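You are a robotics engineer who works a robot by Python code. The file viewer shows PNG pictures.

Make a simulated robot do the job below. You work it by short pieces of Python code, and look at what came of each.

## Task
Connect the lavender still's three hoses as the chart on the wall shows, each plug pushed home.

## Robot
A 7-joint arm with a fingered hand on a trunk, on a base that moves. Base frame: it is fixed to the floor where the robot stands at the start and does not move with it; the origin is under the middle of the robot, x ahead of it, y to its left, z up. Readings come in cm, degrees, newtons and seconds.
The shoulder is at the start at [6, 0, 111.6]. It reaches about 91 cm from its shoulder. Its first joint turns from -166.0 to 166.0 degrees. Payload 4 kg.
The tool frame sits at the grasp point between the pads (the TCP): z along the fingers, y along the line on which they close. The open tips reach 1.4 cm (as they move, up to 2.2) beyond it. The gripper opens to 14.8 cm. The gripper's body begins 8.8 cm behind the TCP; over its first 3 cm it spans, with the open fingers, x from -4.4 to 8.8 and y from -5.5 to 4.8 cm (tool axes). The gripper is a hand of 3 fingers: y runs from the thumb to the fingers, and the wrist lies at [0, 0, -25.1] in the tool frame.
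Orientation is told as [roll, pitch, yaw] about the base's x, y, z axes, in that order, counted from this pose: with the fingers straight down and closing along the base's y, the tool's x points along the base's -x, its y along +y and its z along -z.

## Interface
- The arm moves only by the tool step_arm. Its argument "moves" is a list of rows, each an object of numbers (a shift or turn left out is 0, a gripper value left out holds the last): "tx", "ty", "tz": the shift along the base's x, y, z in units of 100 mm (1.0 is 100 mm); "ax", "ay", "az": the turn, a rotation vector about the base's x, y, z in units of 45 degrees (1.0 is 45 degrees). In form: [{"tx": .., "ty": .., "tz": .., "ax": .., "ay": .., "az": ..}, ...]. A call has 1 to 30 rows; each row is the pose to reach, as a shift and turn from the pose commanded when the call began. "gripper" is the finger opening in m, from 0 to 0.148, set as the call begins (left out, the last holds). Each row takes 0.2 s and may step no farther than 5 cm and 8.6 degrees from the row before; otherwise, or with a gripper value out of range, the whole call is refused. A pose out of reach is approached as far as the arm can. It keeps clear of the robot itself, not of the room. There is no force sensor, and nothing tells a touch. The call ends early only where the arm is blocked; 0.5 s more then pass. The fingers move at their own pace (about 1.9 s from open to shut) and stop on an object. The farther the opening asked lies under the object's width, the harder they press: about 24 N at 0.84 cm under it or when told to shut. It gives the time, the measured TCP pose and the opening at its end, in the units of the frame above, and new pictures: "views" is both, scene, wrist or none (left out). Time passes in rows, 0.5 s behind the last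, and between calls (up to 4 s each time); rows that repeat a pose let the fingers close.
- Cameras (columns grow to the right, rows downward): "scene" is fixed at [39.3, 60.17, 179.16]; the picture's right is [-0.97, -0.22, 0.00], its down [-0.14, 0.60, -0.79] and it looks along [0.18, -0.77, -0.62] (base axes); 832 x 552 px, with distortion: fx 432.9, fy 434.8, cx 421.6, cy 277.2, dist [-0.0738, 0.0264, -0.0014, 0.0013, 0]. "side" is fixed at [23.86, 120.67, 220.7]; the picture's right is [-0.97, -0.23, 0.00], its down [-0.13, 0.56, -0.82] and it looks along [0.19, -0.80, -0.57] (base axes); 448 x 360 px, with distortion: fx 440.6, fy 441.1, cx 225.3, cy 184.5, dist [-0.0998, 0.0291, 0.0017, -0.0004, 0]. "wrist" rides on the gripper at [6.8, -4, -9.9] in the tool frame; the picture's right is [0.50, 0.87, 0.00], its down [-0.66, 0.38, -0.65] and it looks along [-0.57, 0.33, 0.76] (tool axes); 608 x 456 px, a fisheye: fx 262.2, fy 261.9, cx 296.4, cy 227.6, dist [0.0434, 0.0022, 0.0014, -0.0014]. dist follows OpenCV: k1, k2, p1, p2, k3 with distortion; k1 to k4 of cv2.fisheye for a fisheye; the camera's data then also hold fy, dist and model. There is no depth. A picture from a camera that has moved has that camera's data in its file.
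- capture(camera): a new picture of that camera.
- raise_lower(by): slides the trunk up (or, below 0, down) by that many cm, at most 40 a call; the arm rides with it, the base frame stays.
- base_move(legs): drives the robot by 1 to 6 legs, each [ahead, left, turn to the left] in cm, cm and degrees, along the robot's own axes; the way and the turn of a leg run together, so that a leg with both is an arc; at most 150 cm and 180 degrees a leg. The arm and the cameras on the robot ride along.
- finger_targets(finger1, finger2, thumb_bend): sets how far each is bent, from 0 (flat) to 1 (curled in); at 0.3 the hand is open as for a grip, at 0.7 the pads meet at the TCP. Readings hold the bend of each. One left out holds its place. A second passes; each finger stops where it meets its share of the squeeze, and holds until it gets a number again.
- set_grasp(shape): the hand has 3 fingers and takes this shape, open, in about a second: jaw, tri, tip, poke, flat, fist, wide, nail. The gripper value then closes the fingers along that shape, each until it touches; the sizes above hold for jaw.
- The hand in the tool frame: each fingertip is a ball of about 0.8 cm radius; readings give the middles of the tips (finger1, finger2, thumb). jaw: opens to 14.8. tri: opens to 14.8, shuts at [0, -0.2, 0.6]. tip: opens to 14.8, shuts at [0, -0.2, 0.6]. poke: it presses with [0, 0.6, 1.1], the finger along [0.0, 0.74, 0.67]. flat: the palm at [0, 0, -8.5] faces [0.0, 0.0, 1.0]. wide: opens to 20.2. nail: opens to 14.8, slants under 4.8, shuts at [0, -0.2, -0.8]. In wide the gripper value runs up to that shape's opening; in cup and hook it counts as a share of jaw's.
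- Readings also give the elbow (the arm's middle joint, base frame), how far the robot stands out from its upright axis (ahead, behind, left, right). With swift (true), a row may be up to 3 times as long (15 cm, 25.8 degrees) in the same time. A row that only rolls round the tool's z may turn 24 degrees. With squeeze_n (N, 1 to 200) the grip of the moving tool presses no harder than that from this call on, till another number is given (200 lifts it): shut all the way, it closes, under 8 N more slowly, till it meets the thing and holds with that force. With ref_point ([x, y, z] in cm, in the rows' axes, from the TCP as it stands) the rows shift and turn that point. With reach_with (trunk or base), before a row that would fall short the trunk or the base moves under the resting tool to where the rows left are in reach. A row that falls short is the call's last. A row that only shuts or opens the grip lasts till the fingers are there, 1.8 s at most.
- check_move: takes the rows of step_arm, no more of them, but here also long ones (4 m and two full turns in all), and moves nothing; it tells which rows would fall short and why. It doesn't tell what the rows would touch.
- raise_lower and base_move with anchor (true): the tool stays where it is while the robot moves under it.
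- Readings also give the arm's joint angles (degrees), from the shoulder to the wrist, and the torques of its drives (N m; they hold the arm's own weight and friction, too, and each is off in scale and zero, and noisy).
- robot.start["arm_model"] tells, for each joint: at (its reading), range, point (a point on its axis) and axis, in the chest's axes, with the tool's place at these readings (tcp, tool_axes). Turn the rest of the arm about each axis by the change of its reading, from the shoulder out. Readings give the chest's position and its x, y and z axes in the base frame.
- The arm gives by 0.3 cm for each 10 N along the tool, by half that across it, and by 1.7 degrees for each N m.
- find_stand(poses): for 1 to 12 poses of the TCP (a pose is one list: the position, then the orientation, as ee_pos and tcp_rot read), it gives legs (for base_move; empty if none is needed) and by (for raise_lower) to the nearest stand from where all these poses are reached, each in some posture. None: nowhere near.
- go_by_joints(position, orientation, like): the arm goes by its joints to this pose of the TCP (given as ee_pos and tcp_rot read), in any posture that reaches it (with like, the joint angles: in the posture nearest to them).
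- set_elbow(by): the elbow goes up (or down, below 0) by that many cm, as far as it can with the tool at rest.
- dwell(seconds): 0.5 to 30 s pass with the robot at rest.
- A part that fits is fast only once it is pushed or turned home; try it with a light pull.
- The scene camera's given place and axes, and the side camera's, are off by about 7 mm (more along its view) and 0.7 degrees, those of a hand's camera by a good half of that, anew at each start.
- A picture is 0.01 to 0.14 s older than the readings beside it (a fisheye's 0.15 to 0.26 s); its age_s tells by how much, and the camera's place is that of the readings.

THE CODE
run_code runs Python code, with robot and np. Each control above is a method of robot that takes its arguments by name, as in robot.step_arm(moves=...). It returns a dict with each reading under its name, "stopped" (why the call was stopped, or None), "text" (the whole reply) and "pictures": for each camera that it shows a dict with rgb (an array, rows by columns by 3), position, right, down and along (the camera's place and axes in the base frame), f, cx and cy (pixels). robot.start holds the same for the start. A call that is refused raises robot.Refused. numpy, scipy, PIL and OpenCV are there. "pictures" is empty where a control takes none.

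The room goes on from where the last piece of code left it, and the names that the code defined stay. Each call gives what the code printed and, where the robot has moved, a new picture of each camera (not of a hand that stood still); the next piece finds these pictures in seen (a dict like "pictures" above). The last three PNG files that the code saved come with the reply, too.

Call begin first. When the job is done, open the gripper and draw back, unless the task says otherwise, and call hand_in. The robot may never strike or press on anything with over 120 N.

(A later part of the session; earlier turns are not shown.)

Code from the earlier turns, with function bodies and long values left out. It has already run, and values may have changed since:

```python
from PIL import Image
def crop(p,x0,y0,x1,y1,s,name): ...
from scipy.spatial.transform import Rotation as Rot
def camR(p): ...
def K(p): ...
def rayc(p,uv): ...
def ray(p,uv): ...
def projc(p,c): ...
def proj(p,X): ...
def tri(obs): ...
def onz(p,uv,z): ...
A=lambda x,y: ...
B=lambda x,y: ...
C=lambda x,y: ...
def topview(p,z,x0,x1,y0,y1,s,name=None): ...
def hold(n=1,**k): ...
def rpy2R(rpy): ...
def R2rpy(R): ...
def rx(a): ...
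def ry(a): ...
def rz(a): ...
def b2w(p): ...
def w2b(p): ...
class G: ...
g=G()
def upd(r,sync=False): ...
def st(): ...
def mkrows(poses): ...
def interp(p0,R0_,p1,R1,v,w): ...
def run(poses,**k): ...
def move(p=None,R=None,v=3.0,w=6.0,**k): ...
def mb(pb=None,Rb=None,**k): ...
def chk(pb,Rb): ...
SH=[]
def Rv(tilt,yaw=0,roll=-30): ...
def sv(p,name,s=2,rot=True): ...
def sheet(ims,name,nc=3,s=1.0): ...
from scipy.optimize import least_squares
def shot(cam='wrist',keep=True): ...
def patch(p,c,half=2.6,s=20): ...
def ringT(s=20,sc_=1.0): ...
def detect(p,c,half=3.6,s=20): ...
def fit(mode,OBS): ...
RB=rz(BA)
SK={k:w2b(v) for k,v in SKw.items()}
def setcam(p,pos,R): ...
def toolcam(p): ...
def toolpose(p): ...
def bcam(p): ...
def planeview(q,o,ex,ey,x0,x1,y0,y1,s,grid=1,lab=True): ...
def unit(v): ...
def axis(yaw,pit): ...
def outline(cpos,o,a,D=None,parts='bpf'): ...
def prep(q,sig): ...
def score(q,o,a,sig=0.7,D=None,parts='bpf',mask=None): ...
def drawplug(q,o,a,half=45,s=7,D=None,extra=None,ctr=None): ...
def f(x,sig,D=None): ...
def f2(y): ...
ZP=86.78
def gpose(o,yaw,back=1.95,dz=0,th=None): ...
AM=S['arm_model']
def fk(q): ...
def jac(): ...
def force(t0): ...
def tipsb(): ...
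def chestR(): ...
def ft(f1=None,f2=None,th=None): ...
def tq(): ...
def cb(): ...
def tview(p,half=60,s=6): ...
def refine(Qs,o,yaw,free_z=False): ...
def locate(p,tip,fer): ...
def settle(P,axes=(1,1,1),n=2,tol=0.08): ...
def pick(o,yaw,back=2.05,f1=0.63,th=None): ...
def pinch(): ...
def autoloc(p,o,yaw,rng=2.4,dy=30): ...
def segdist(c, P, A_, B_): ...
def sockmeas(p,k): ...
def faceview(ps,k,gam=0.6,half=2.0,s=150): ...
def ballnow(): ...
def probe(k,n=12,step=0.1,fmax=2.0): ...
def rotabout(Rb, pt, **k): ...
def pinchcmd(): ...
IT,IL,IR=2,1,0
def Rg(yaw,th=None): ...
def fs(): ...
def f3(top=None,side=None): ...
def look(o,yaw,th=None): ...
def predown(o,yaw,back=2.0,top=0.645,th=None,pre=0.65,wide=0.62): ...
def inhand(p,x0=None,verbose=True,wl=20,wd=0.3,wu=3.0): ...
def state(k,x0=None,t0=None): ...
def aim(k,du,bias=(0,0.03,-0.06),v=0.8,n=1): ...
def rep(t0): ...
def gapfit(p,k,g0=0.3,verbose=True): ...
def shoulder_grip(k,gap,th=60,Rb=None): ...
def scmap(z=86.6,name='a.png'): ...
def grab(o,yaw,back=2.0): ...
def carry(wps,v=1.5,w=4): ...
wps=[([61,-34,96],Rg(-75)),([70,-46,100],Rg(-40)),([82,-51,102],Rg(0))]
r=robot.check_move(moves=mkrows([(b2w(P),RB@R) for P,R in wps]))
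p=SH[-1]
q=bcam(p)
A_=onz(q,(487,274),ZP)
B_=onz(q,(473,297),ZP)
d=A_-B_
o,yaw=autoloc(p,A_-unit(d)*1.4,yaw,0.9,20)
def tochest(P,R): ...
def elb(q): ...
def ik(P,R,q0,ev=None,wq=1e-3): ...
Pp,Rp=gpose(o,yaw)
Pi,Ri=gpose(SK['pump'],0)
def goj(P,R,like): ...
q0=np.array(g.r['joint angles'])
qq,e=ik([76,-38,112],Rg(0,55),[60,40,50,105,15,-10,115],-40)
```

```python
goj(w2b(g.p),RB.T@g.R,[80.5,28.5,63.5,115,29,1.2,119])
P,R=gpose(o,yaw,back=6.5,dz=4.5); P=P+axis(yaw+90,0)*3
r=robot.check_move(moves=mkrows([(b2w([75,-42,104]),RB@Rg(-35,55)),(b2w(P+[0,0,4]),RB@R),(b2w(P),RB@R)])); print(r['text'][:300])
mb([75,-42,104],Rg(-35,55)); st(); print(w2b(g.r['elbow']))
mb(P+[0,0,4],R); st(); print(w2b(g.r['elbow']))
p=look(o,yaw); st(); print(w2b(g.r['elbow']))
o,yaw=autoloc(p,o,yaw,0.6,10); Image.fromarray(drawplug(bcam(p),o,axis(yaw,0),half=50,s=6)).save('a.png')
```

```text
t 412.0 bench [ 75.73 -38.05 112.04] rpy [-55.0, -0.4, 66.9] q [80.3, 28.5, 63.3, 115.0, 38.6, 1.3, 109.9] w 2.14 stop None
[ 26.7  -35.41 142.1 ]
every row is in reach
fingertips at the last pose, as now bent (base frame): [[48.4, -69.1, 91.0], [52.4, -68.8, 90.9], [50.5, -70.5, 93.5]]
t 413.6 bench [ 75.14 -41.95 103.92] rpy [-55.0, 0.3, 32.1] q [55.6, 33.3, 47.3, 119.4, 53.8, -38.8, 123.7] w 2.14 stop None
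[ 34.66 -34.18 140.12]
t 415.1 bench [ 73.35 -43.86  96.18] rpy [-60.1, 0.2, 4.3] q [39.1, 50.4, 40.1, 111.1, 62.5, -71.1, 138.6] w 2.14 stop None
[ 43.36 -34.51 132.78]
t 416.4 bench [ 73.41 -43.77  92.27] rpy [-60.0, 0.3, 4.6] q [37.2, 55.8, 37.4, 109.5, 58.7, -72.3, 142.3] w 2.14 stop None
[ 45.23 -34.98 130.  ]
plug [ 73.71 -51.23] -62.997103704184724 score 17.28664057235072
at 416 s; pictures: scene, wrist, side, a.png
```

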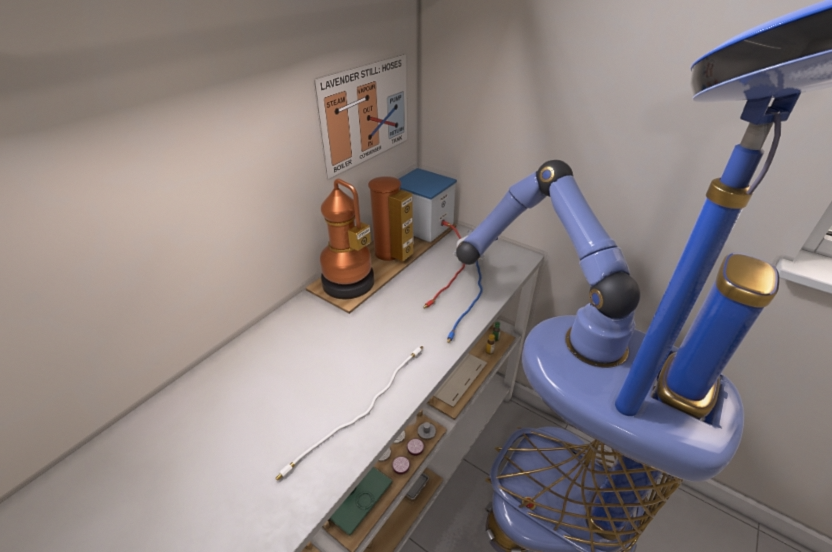

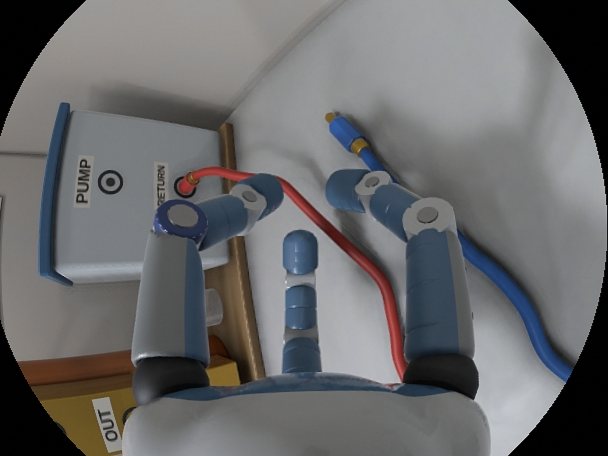

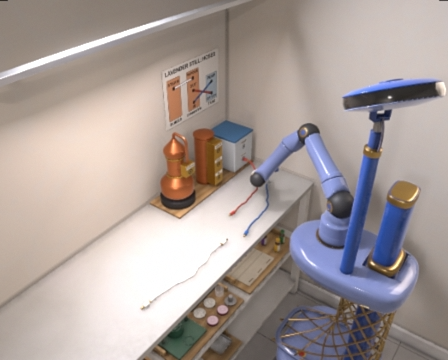

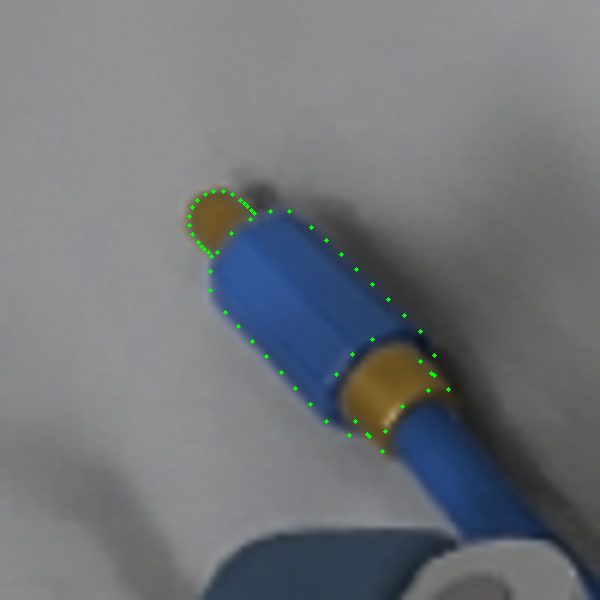

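```python
def predown(o,yaw,back=2.0,top=0.645,th=None,pre=0.65,wide=0.62):
    P,R=gpose(o,yaw,back=back,dz=3,th=th); mb(P,R,v=1.5)
    f3(top,wide)
    P,R=gpose(o,yaw,back=back,dz=1.5,th=th)
    mb(P,R,v=0.8); settle(P,(1,1,0),1)
    mb(cb()+[0,0,-0.7],v=0.35)
    f3(None,pre); mb(cb()+[0,0,-0.1]); ts=[tq()]; log=[]
    for i in range(14):
        mb(cb()+[0,0,-0.08])
        if i<2: ts.append(tq()); t0=np.mean(ts,0)
        F=force(t0); log.append((cb()[2],tipsb()[[IL,IR],2].mean(),F[2]))
        if F[2]<-1.8: break
    print(np.array(log).T); g.zc=cb()[2]-F[2]/30
    mb(cb()+[0,0,0.35]); mb([cb()[0],cb()[1],g.zc+0.02]); print('down',i,cb(),w2b(g.p),force(t0)); g.t0=t0; fs()
    return shot()
pa=predown(o,yaw); ims=[drawplug(bcam(pa),o,axis(yaw,0),half=50,s=6)]
f3(None,0.685); upd(hold(1)); fs(); print(force(g.t0))
p=shot(); g.ot,g.at,g.x,q=inhand(p); ims.append(drawplug(q,g.ot,g.at,half=50,s=6))
for i in range(3):
    mb(cb()+[0,0,-0.07]); upd(hold(3)); fs(); print(force(g.t0)); p=shot(); g.ot,g.at,g.x,q=inhand(p,g.x); ims.append(drawplug(q,g.ot,g.at,half=50,s=6))
    if tipsb()[[IL,IR],2].min()<86.9 or force(g.t0)[2]<-4: break
sheet(ims,'a.png',3)
```

```text
[[88.42 88.34 88.26 88.18 88.1  88.02 87.94 87.86]
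 [87.34 87.21 87.2  87.06 86.9  86.9  86.96 86.86]
 [ 0.29 -0.24 -1.06  0.27  0.57  0.26 -0.63 -3.3 ]]
down 7 [ 72.85 -49.39  87.99] [ 72.85 -49.37  87.93] [ 0.46 -0.35 -0.81]
bend [0.65, 0.65, 0.64] e1 [ 1.92 -0.81 -0.85] el [-0.03  1.47 -1.54] z [0.62 0.61 0.62] tipz [89.29 86.92 86.89] sp 3.01
bend [0.64, 0.67, 0.64] e1 [ 1.92 -0.7  -0.81] el [-0.03  1.09 -1.47] z [0.62 0.7  0.83] tipz [89.41 87.09 86.94] sp 2.57
[-1.51  0.7  -1.79]
inhand [ 1.91  0.1  -0.17] yaw,pitch [2.01 1.91] score 17.3 axis at pinch [ 0.01  0.03 -0.24] ball [ 3.23 -0.05 -1.17] top rel sh [-0.7   0.06  2.56]
bend [0.64, 0.67, 0.64] e1 [ 1.92 -0.7  -0.79] el [-0.03  1.09 -1.55] z [0.62 0.7  0.84] tipz [89.38 87.06 86.92] sp 2.65
[-2.32  0.01 -2.26]
inhand [ 1.85  0.13 -0.14] yaw,pitch [2.56 1.56] score 16.5 axis at pinch [ 0.    0.04 -0.19] ball [ 3.17 -0.06 -1.14] top rel sh [-0.65  0.07  2.52]
bend [0.65, 0.67, 0.64] e1 [ 1.92 -0.7  -0.8 ] el [-0.03  1.09 -1.4 ] z [0.62 0.7  0.75] tipz [89.25 86.93 86.83] sp 2.49
[-2.27 -0.48 -4.27]
inhand [ 1.92  0.09 -0.16] yaw,pitch [2.21 2.18] score 16.5 axis at pinch [ 0.01  0.01 -0.23] ball [ 3.2  -0.03 -1.13] top rel sh [-0.67  0.04  2.53]
at 430 s; pictures: scene, wrist, side, a.png
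```

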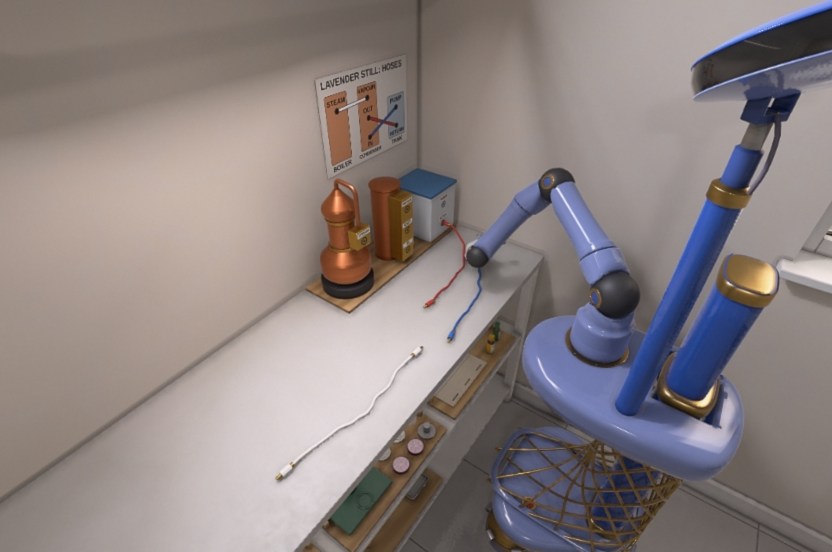

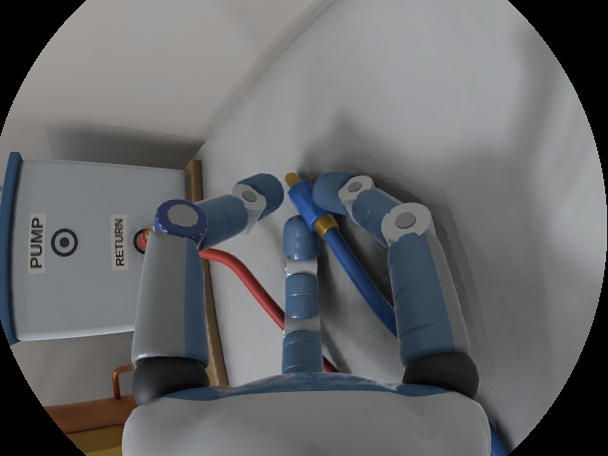

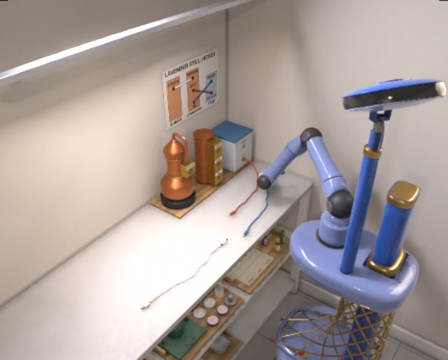

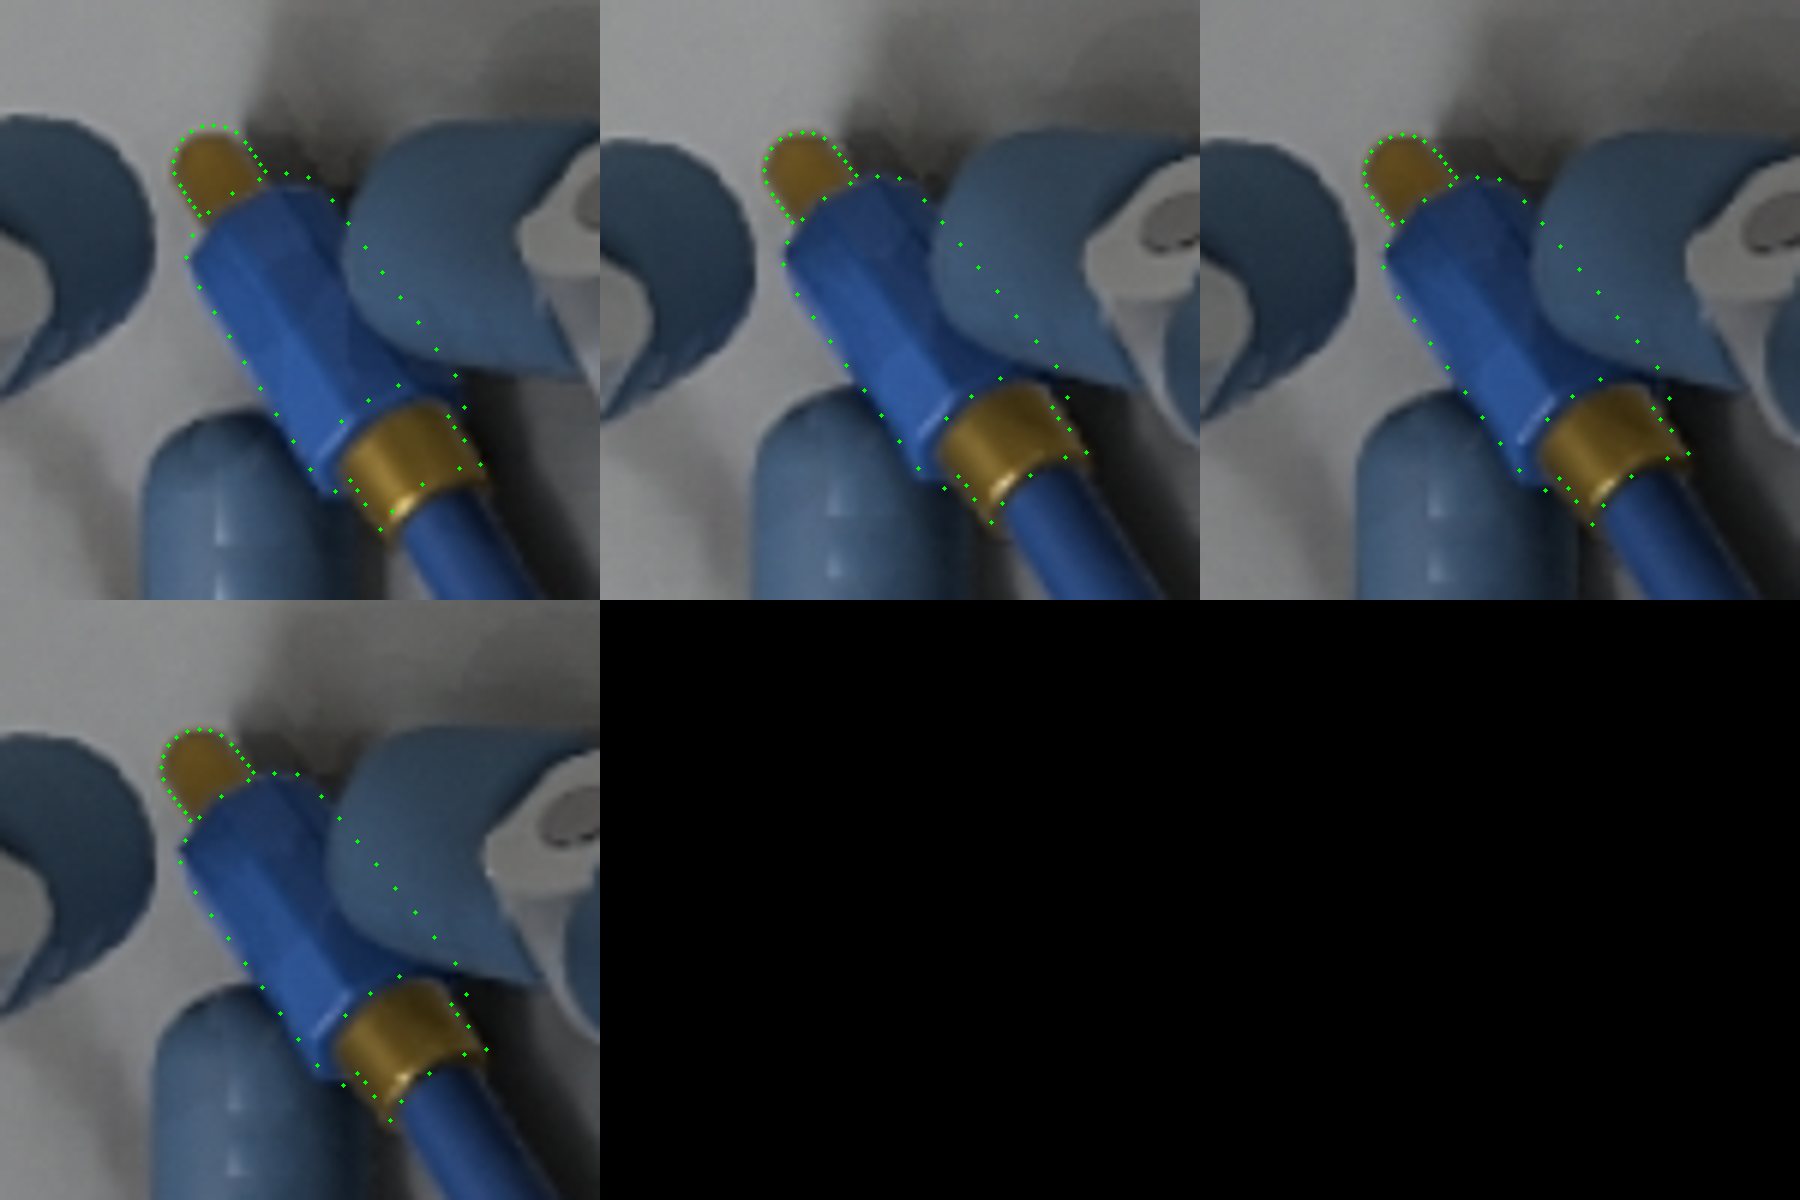

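```python
def carry(wps,v=1.5,w=4):
    ims=[]
    for P,R in wps:
        ok=mb(P,R,v=v,w=w); st(); print('  elbow',w2b(g.r['elbow'])); fs()
        p=shot(); g.ot,g.at,g.x,q=inhand(p,g.x); ims.append(drawplug(q,g.ot,g.at,half=50,s=6))
        if not ok or g.fit<9 or g.off[2]<-0.5: print('halt'); g.ok=False; return ims
    g.ok=True; return ims
mb(cb()+[0,0,1],v=0.5)
wps=[(cb()+[0,0,2],None),([76,-50,98],Rg(-40)),([82,-51.5,101.8],Rg(0))]
sheet(carry(wps),'a.png',3)
```

```text
t 431.6 bench [ 72.83 -49.38  90.77] rpy [-59.9, 0.3, 4.0] q [42.0, 57.5, 34.4, 107.3, 53.4, -67.4, 141.9] w 1.93 stop None
  elbow [ 44.51 -37.37 128.92]
bend [0.63, 0.67, 0.64] e1 [ 1.92 -0.75 -1.11] el [-0.03  1.03 -1.49] z [0.62 0.7  0.97] tipz [92.12 89.76 89.33] sp 2.56
inhand [ 1.8   0.08 -0.26] yaw,pitch [1.23 0.28] score 17.4 axis at pinch [ 0.    0.04 -0.27] ball [ 3.09 -0.13 -1.47] top rel sh [-0.56  0.12  2.83]
t 433.2 bench [ 76.04 -49.97  97.76] rpy [-60.0, 0.4, 27.1] q [53.0, 45.4, 36.5, 113.0, 35.4, -44.7, 136.6] w 1.96 stop None
  elbow [ 38.07 -38.35 134.77]
bend [0.63, 0.67, 0.64] e1 [ 1.92 -0.75 -1.18] el [-0.03  1.03 -1.46] z [0.62 0.7  0.86] tipz [99.11 96.75 96.32] sp 2.53
inhand [ 1.9   0.07 -0.22] yaw,pitch [-0.06  2.42] score 17.3 axis at pinch [ 0.01  0.07 -0.3 ] ball [ 3.13 -0.15 -1.41] top rel sh [-0.6   0.12  2.8 ]
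t 436.1 bench [ 82.03 -51.77 101.72] rpy [-60.1, 0.5, 66.9] q [75.5, 60.6, 57.2, 91.2, -6.6, 1.9, 128.4] w 2.02 stop None
  elbow [ 31.19 -47.5  128.35]
bend [0.63, 0.67, 0.64] e1 [ 1.92 -0.75 -1.18] el [-0.03  1.03 -1.46] z [0.62 0.7  0.86] tipz [103.08 100.71 100.28] sp 2.53
inhand [ 1.91  0.01 -0.17] yaw,pitch [-1.19  4.63] score 17.4 axis at pinch [ 0.03  0.05 -0.33] ball [ 3.13 -0.22 -1.32] top rel sh [-0.6   0.17  2.75]
at 436 s; pictures: scene, wrist, side, a.png
```

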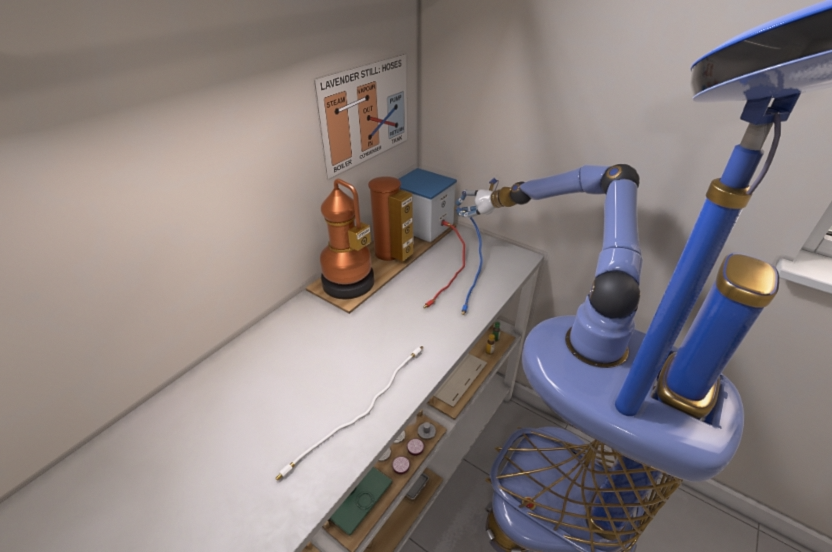

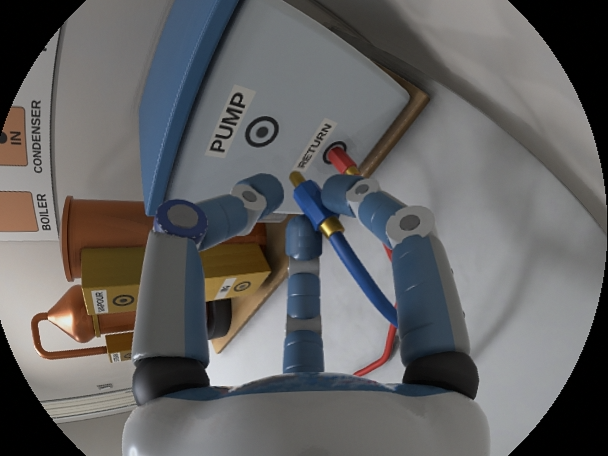

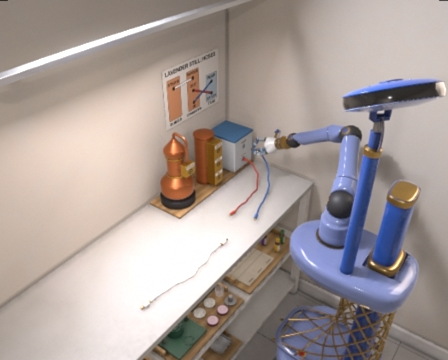

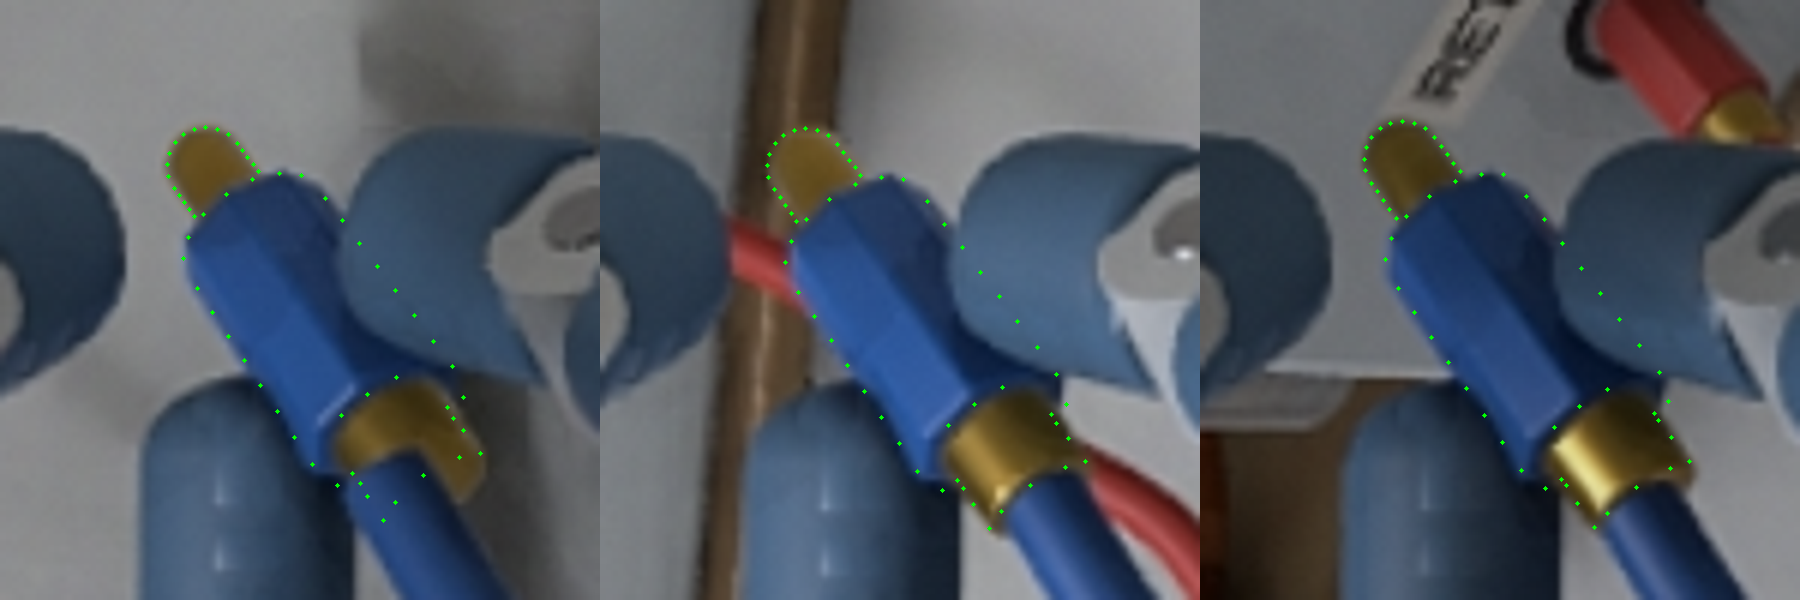

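```python
def level(k,maxd=8):
    # turn the hand so that the plug points along +u
    a=RB.T@g.cR@g.at; rv=np.cross(a,[1,0,0]); rv=rv/np.linalg.norm(rv)*np.arcsin(np.linalg.norm(rv))
    print('level by',np.degrees(rv)); R=Rot.from_rotvec(rv).as_matrix()@RB.T@g.cR
    rotabout(R,cb()+RB.T@g.cR@(g.ot+g.at),w=2.5)
def approach(k):
    g.k=k; level(k); ims=[state(k,g.x)]; print(sockmeas(SH[-1],k))
    ims.append(aim(k,-2.2)); print(sockmeas(SH[-1],k)); ims.append(aim(k,-1.1,v=0.5)); return ims
def push1(k,fmax=10,n=14):
    ims=[]; mb(cb()+[0.2,0,0]); ta=tq(); mb(cb()+[0.2,0,0]); t0=(ta+tq())/2; g.t0=t0
    for i in range(n):
        mb(cb()+[0.2,0,0.02 if i>4 else 0]); im,F,sp=rep(t0); ims.append(im)
        if F[0]>fmax or sp<2.25 or tipsb()[IT,0]-SK[k][0]>-0.85: break
    return ims
ims=approach('pump'); sheet(ims,'a.png',3)
if abs(g.c[1]-SK['pump'][1])<0.2 and abs(g.c[2]-SK['pump'][2])<0.2:
    sheet(push1('pump'),'b.png',4)
```

```text
level by [-0.    4.63  1.19]
ball [-4.95  0.12 -0.1 ] sh -5.98 yaw -0.2 pit 0.5 pinch [-7.83  0.11  0.17] sp 2.53 topu -6.34 fw 1.87 off [ 0.03 -0.29] fit 20 F 
(np.float32(0.9758566), array([ 90.18, -52.12, 100.58]))
ball [-2.31  0.1  -0.15] sh -3.34 yaw -0.7 pit 1.5 pinch [-5.22  0.08  0.12] sp 2.53 topu -3.72 fw 1.90 off [ 0.06 -0.35] fit 17 F 
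(np.float32(0.97100127), array([ 90.18, -52.05, 100.71]))
ball [-1.05  0.08  0.13] sh -2.08 yaw -0.9 pit 1.4 pinch [-3.98  0.06  0.4 ] sp 2.53 topu -2.49 fw 1.92 off [ 0.07 -0.34] fit 16 F 
cmd [ 86.67 -51.72 102.18] pinch [-3.37 -0.02  0.46] topu -1.88 F [ 0.6   0.01 -0.3 ] sp 2.53 e1 [-1.18 -0.75] el [-1.46  1.03] z [0.86 0.7 ]
cmd [ 86.87 -51.72 102.18] pinch [-3.17 -0.03  0.54] topu -1.67 F [ 1.93 -0.33 -0.75] sp 2.53 e1 [-1.18 -0.75] el [-1.46  1.03] z [0.86 0.7 ]
cmd [ 87.07 -51.72 102.18] pinch [-3.   -0.09  0.45] topu -1.52 F [ 1.   -0.23 -0.24] sp 2.60 e1 [-1.31 -0.75] el [-1.49  1.03] z [0.98 0.7 ]
cmd [ 87.27 -51.72 102.18] pinch [-2.8  -0.1   0.34] topu -1.31 F [ 3.21 -0.44 -0.41] sp 2.60 e1 [-1.31 -0.75] el [-1.49  1.03] z [0.98 0.7 ]
cmd [ 87.47 -51.72 102.18] pinch [-2.68 -0.05  0.31] topu -1.14 F [1.89 0.07 1.06] sp 2.66 e1 [-1.4  -0.75] el [-1.54  1.03] z [0.92 0.7 ]
cmd [ 87.67 -51.72 102.2 ] pinch [-2.63 -0.22  0.46] topu -1.06 F [ 4.37 -0.37  0.26] sp 2.52 e1 [-1.4  -0.76] el [-1.54  0.88] z [0.92 0.63]
cmd [ 87.87 -51.72 102.22] pinch [-2.39 -0.25  0.21] topu -0.80 F [ 4.28 -0.36  0.44] sp 2.59 e1 [-1.44 -0.95] el [-1.64  0.9 ] z [0.92 0.74]
cmd [ 88.07 -51.72 102.24] pinch [-2.37 -0.17  0.31] topu -0.71 F [ 6.63 -0.74  0.88] sp 2.49 e1 [-1.57 -0.95] el [-1.51  0.9 ] z [0.86 0.74]
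at 446 s; pictures: scene, wrist, side, a.png, b.png
```

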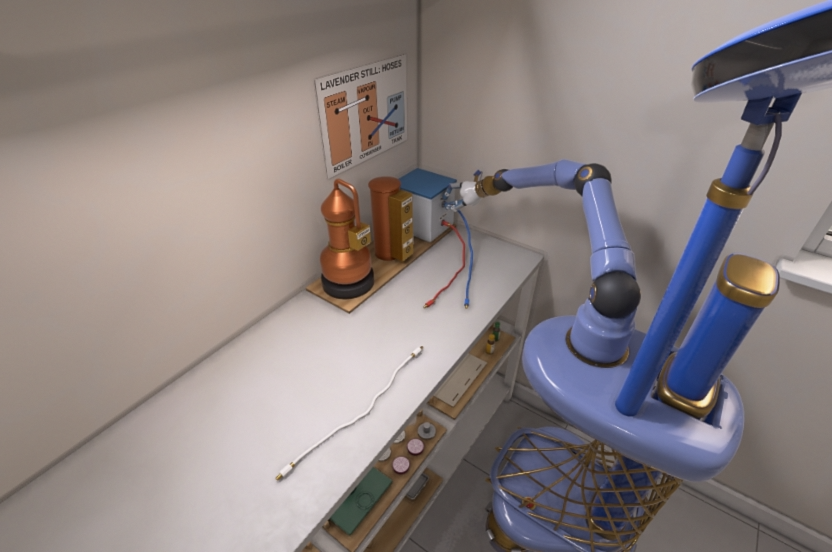

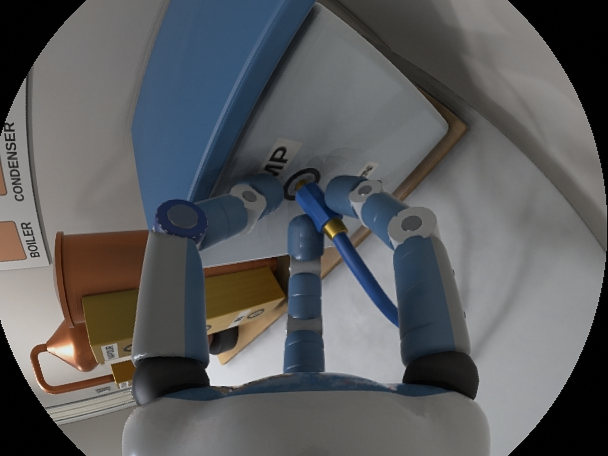

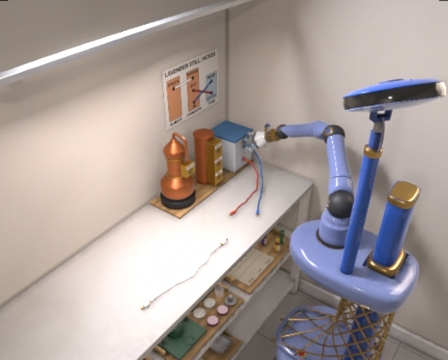

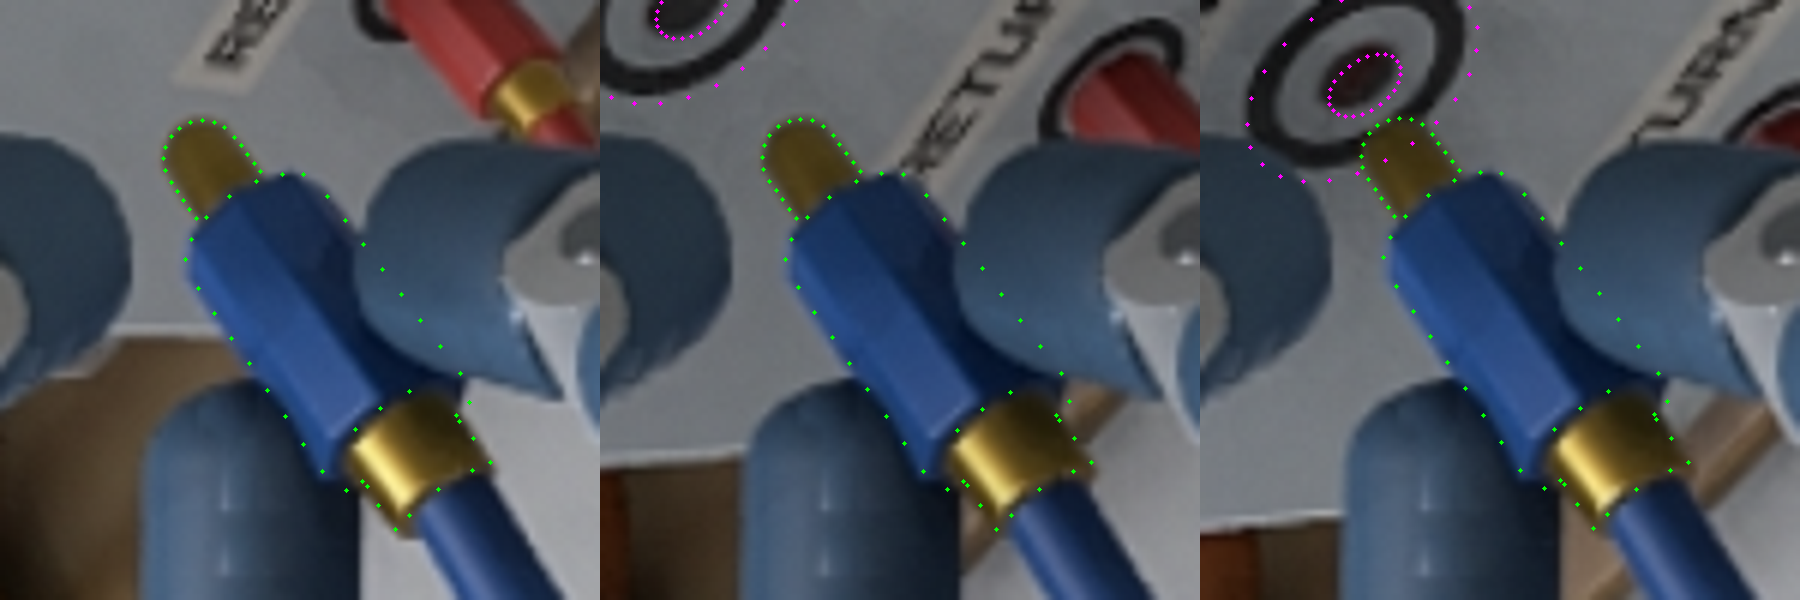

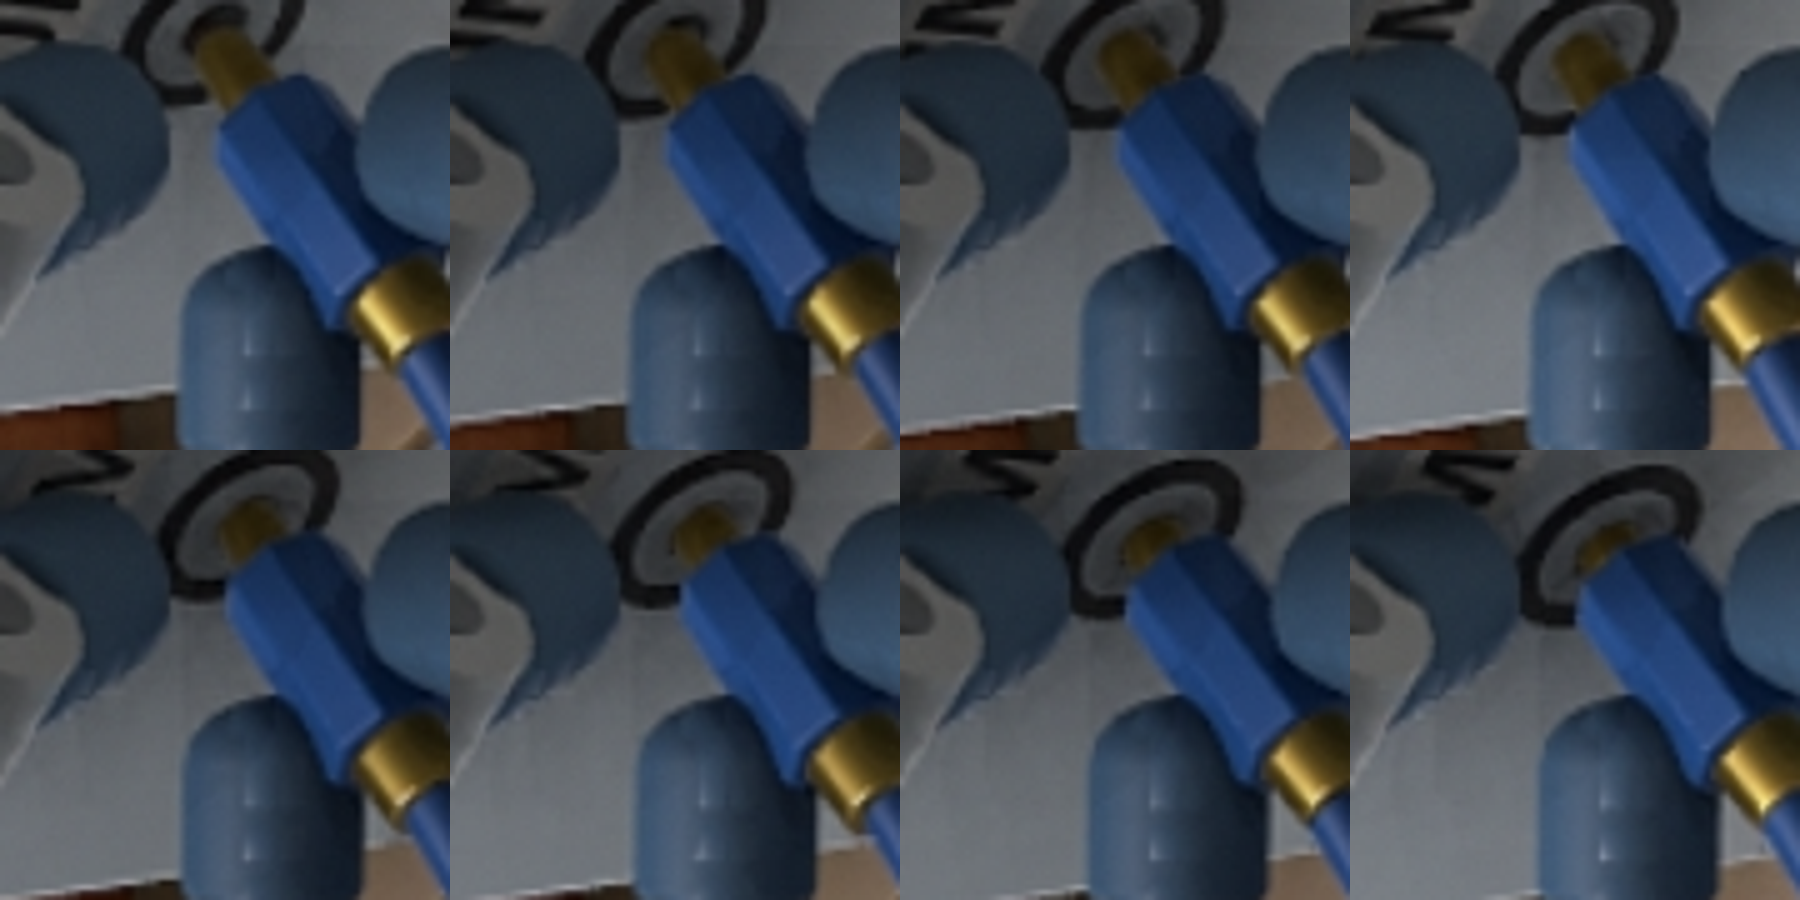

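```python
ims=[gapfit(SH[-1],'pump')]
f3(0.685,None); fs(); ims.append(gapfit(shot(),'pump'))
for i in range(3):
    mb(cb()+[0.17,0.04,0.04]); im,F,sp=rep(g.t0); ims.append(gapfit(SH[-1],'pump'))
    if F[0]>11 or sp<2.25: break
sheet(ims,'a.png',3)
```

```text
pump gap 0.55 yaw,pit [2.03 0.11] ring off [-0.03  0.24] n 32 score 17.3
bend [0.64, 0.69, 0.68] e1 [ 1.24 -0.46 -1.57] el [-0.06  0.98 -1.1 ] z [0.53 0.57 0.8 ] tipz [103.19 101.76 100.72] sp 2.37
pump gap 0.65 yaw,pit [-2.97  2.16] ring off [-0.02  0.08] n 24 score 16.2
cmd [ 88.24 -51.68 102.28] pinch [-2.05  0.02  0.88] topu -0.88 F [ 0.95  2.8  -1.18] sp 2.16 e1 [-1.31 -0.45] el [-0.95  1.03] z [0.57 0.56]
pump gap 0.67 yaw,pit [-2.23  1.9 ] ring off [-0.07  0.17] n 23 score 17.3
at 448 s; pictures: scene, wrist, side, a.png
```

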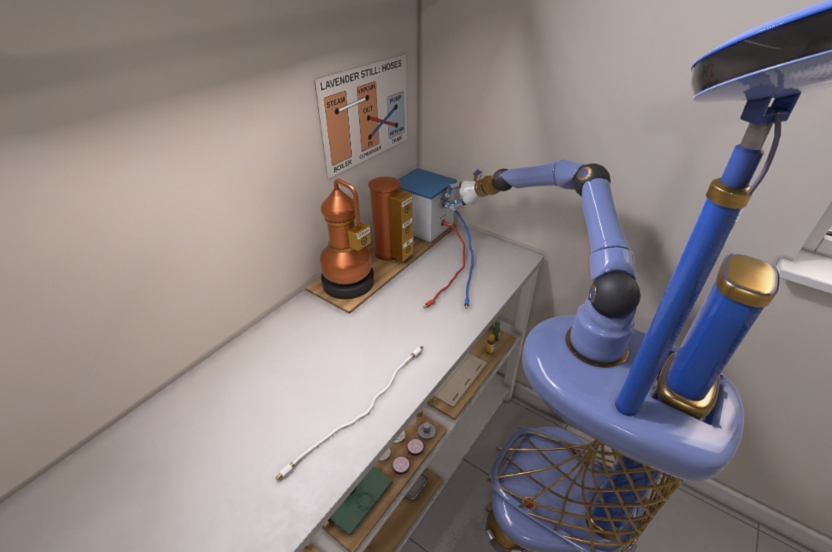

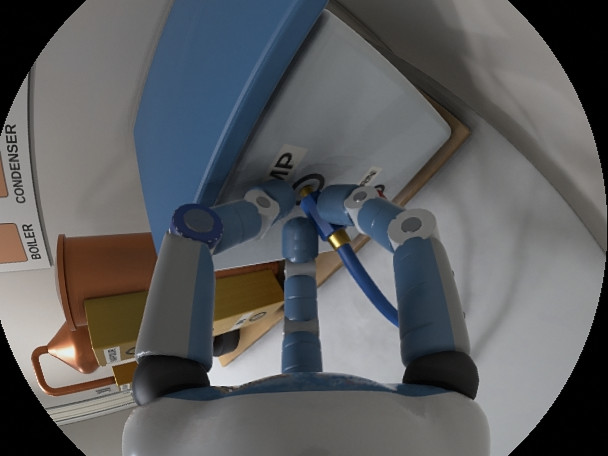

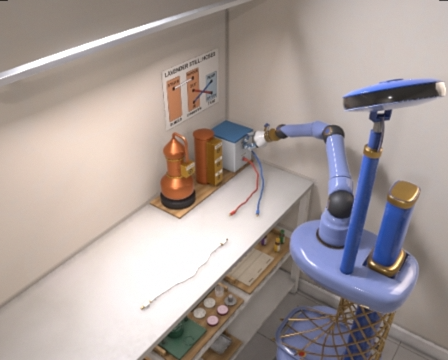

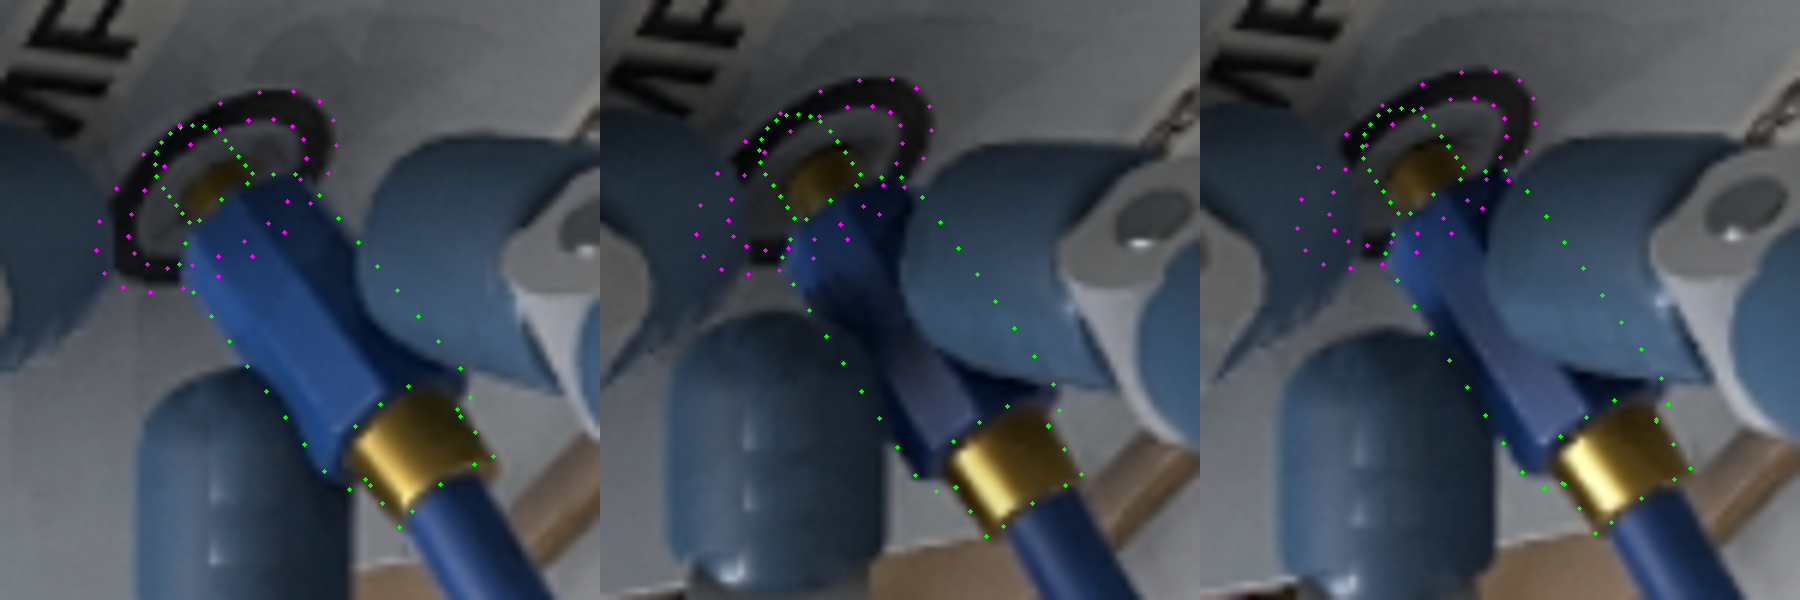

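```python
f3(None,0.62); fs(); ims=[gapfit(shot(),'pump')]
mb(cb()+[-0.6,0,0],v=0.6); f3(0.645,None); ims.append(gapfit(shot(),'pump'))
sheet(ims,'a.png',2)
```

```text
bend [0.62, 0.62, 0.68] e1 [ 1.24 -1.01 -1.22] el [-0.06  1.87 -2.02] z [0.53 0.54 0.6 ] tipz [102.87 101.01 100.81] sp 3.90
pump gap 0.66 yaw,pit [-1.98  2.17] ring off [0.01 0.02] n 21 score 17.4
pump gap 0.67 yaw,pit [-2.19  2.16] ring off [-0.03 -0.01] n 27 score 16.7
at 451 s; pictures: scene, wrist, side, a.png
```

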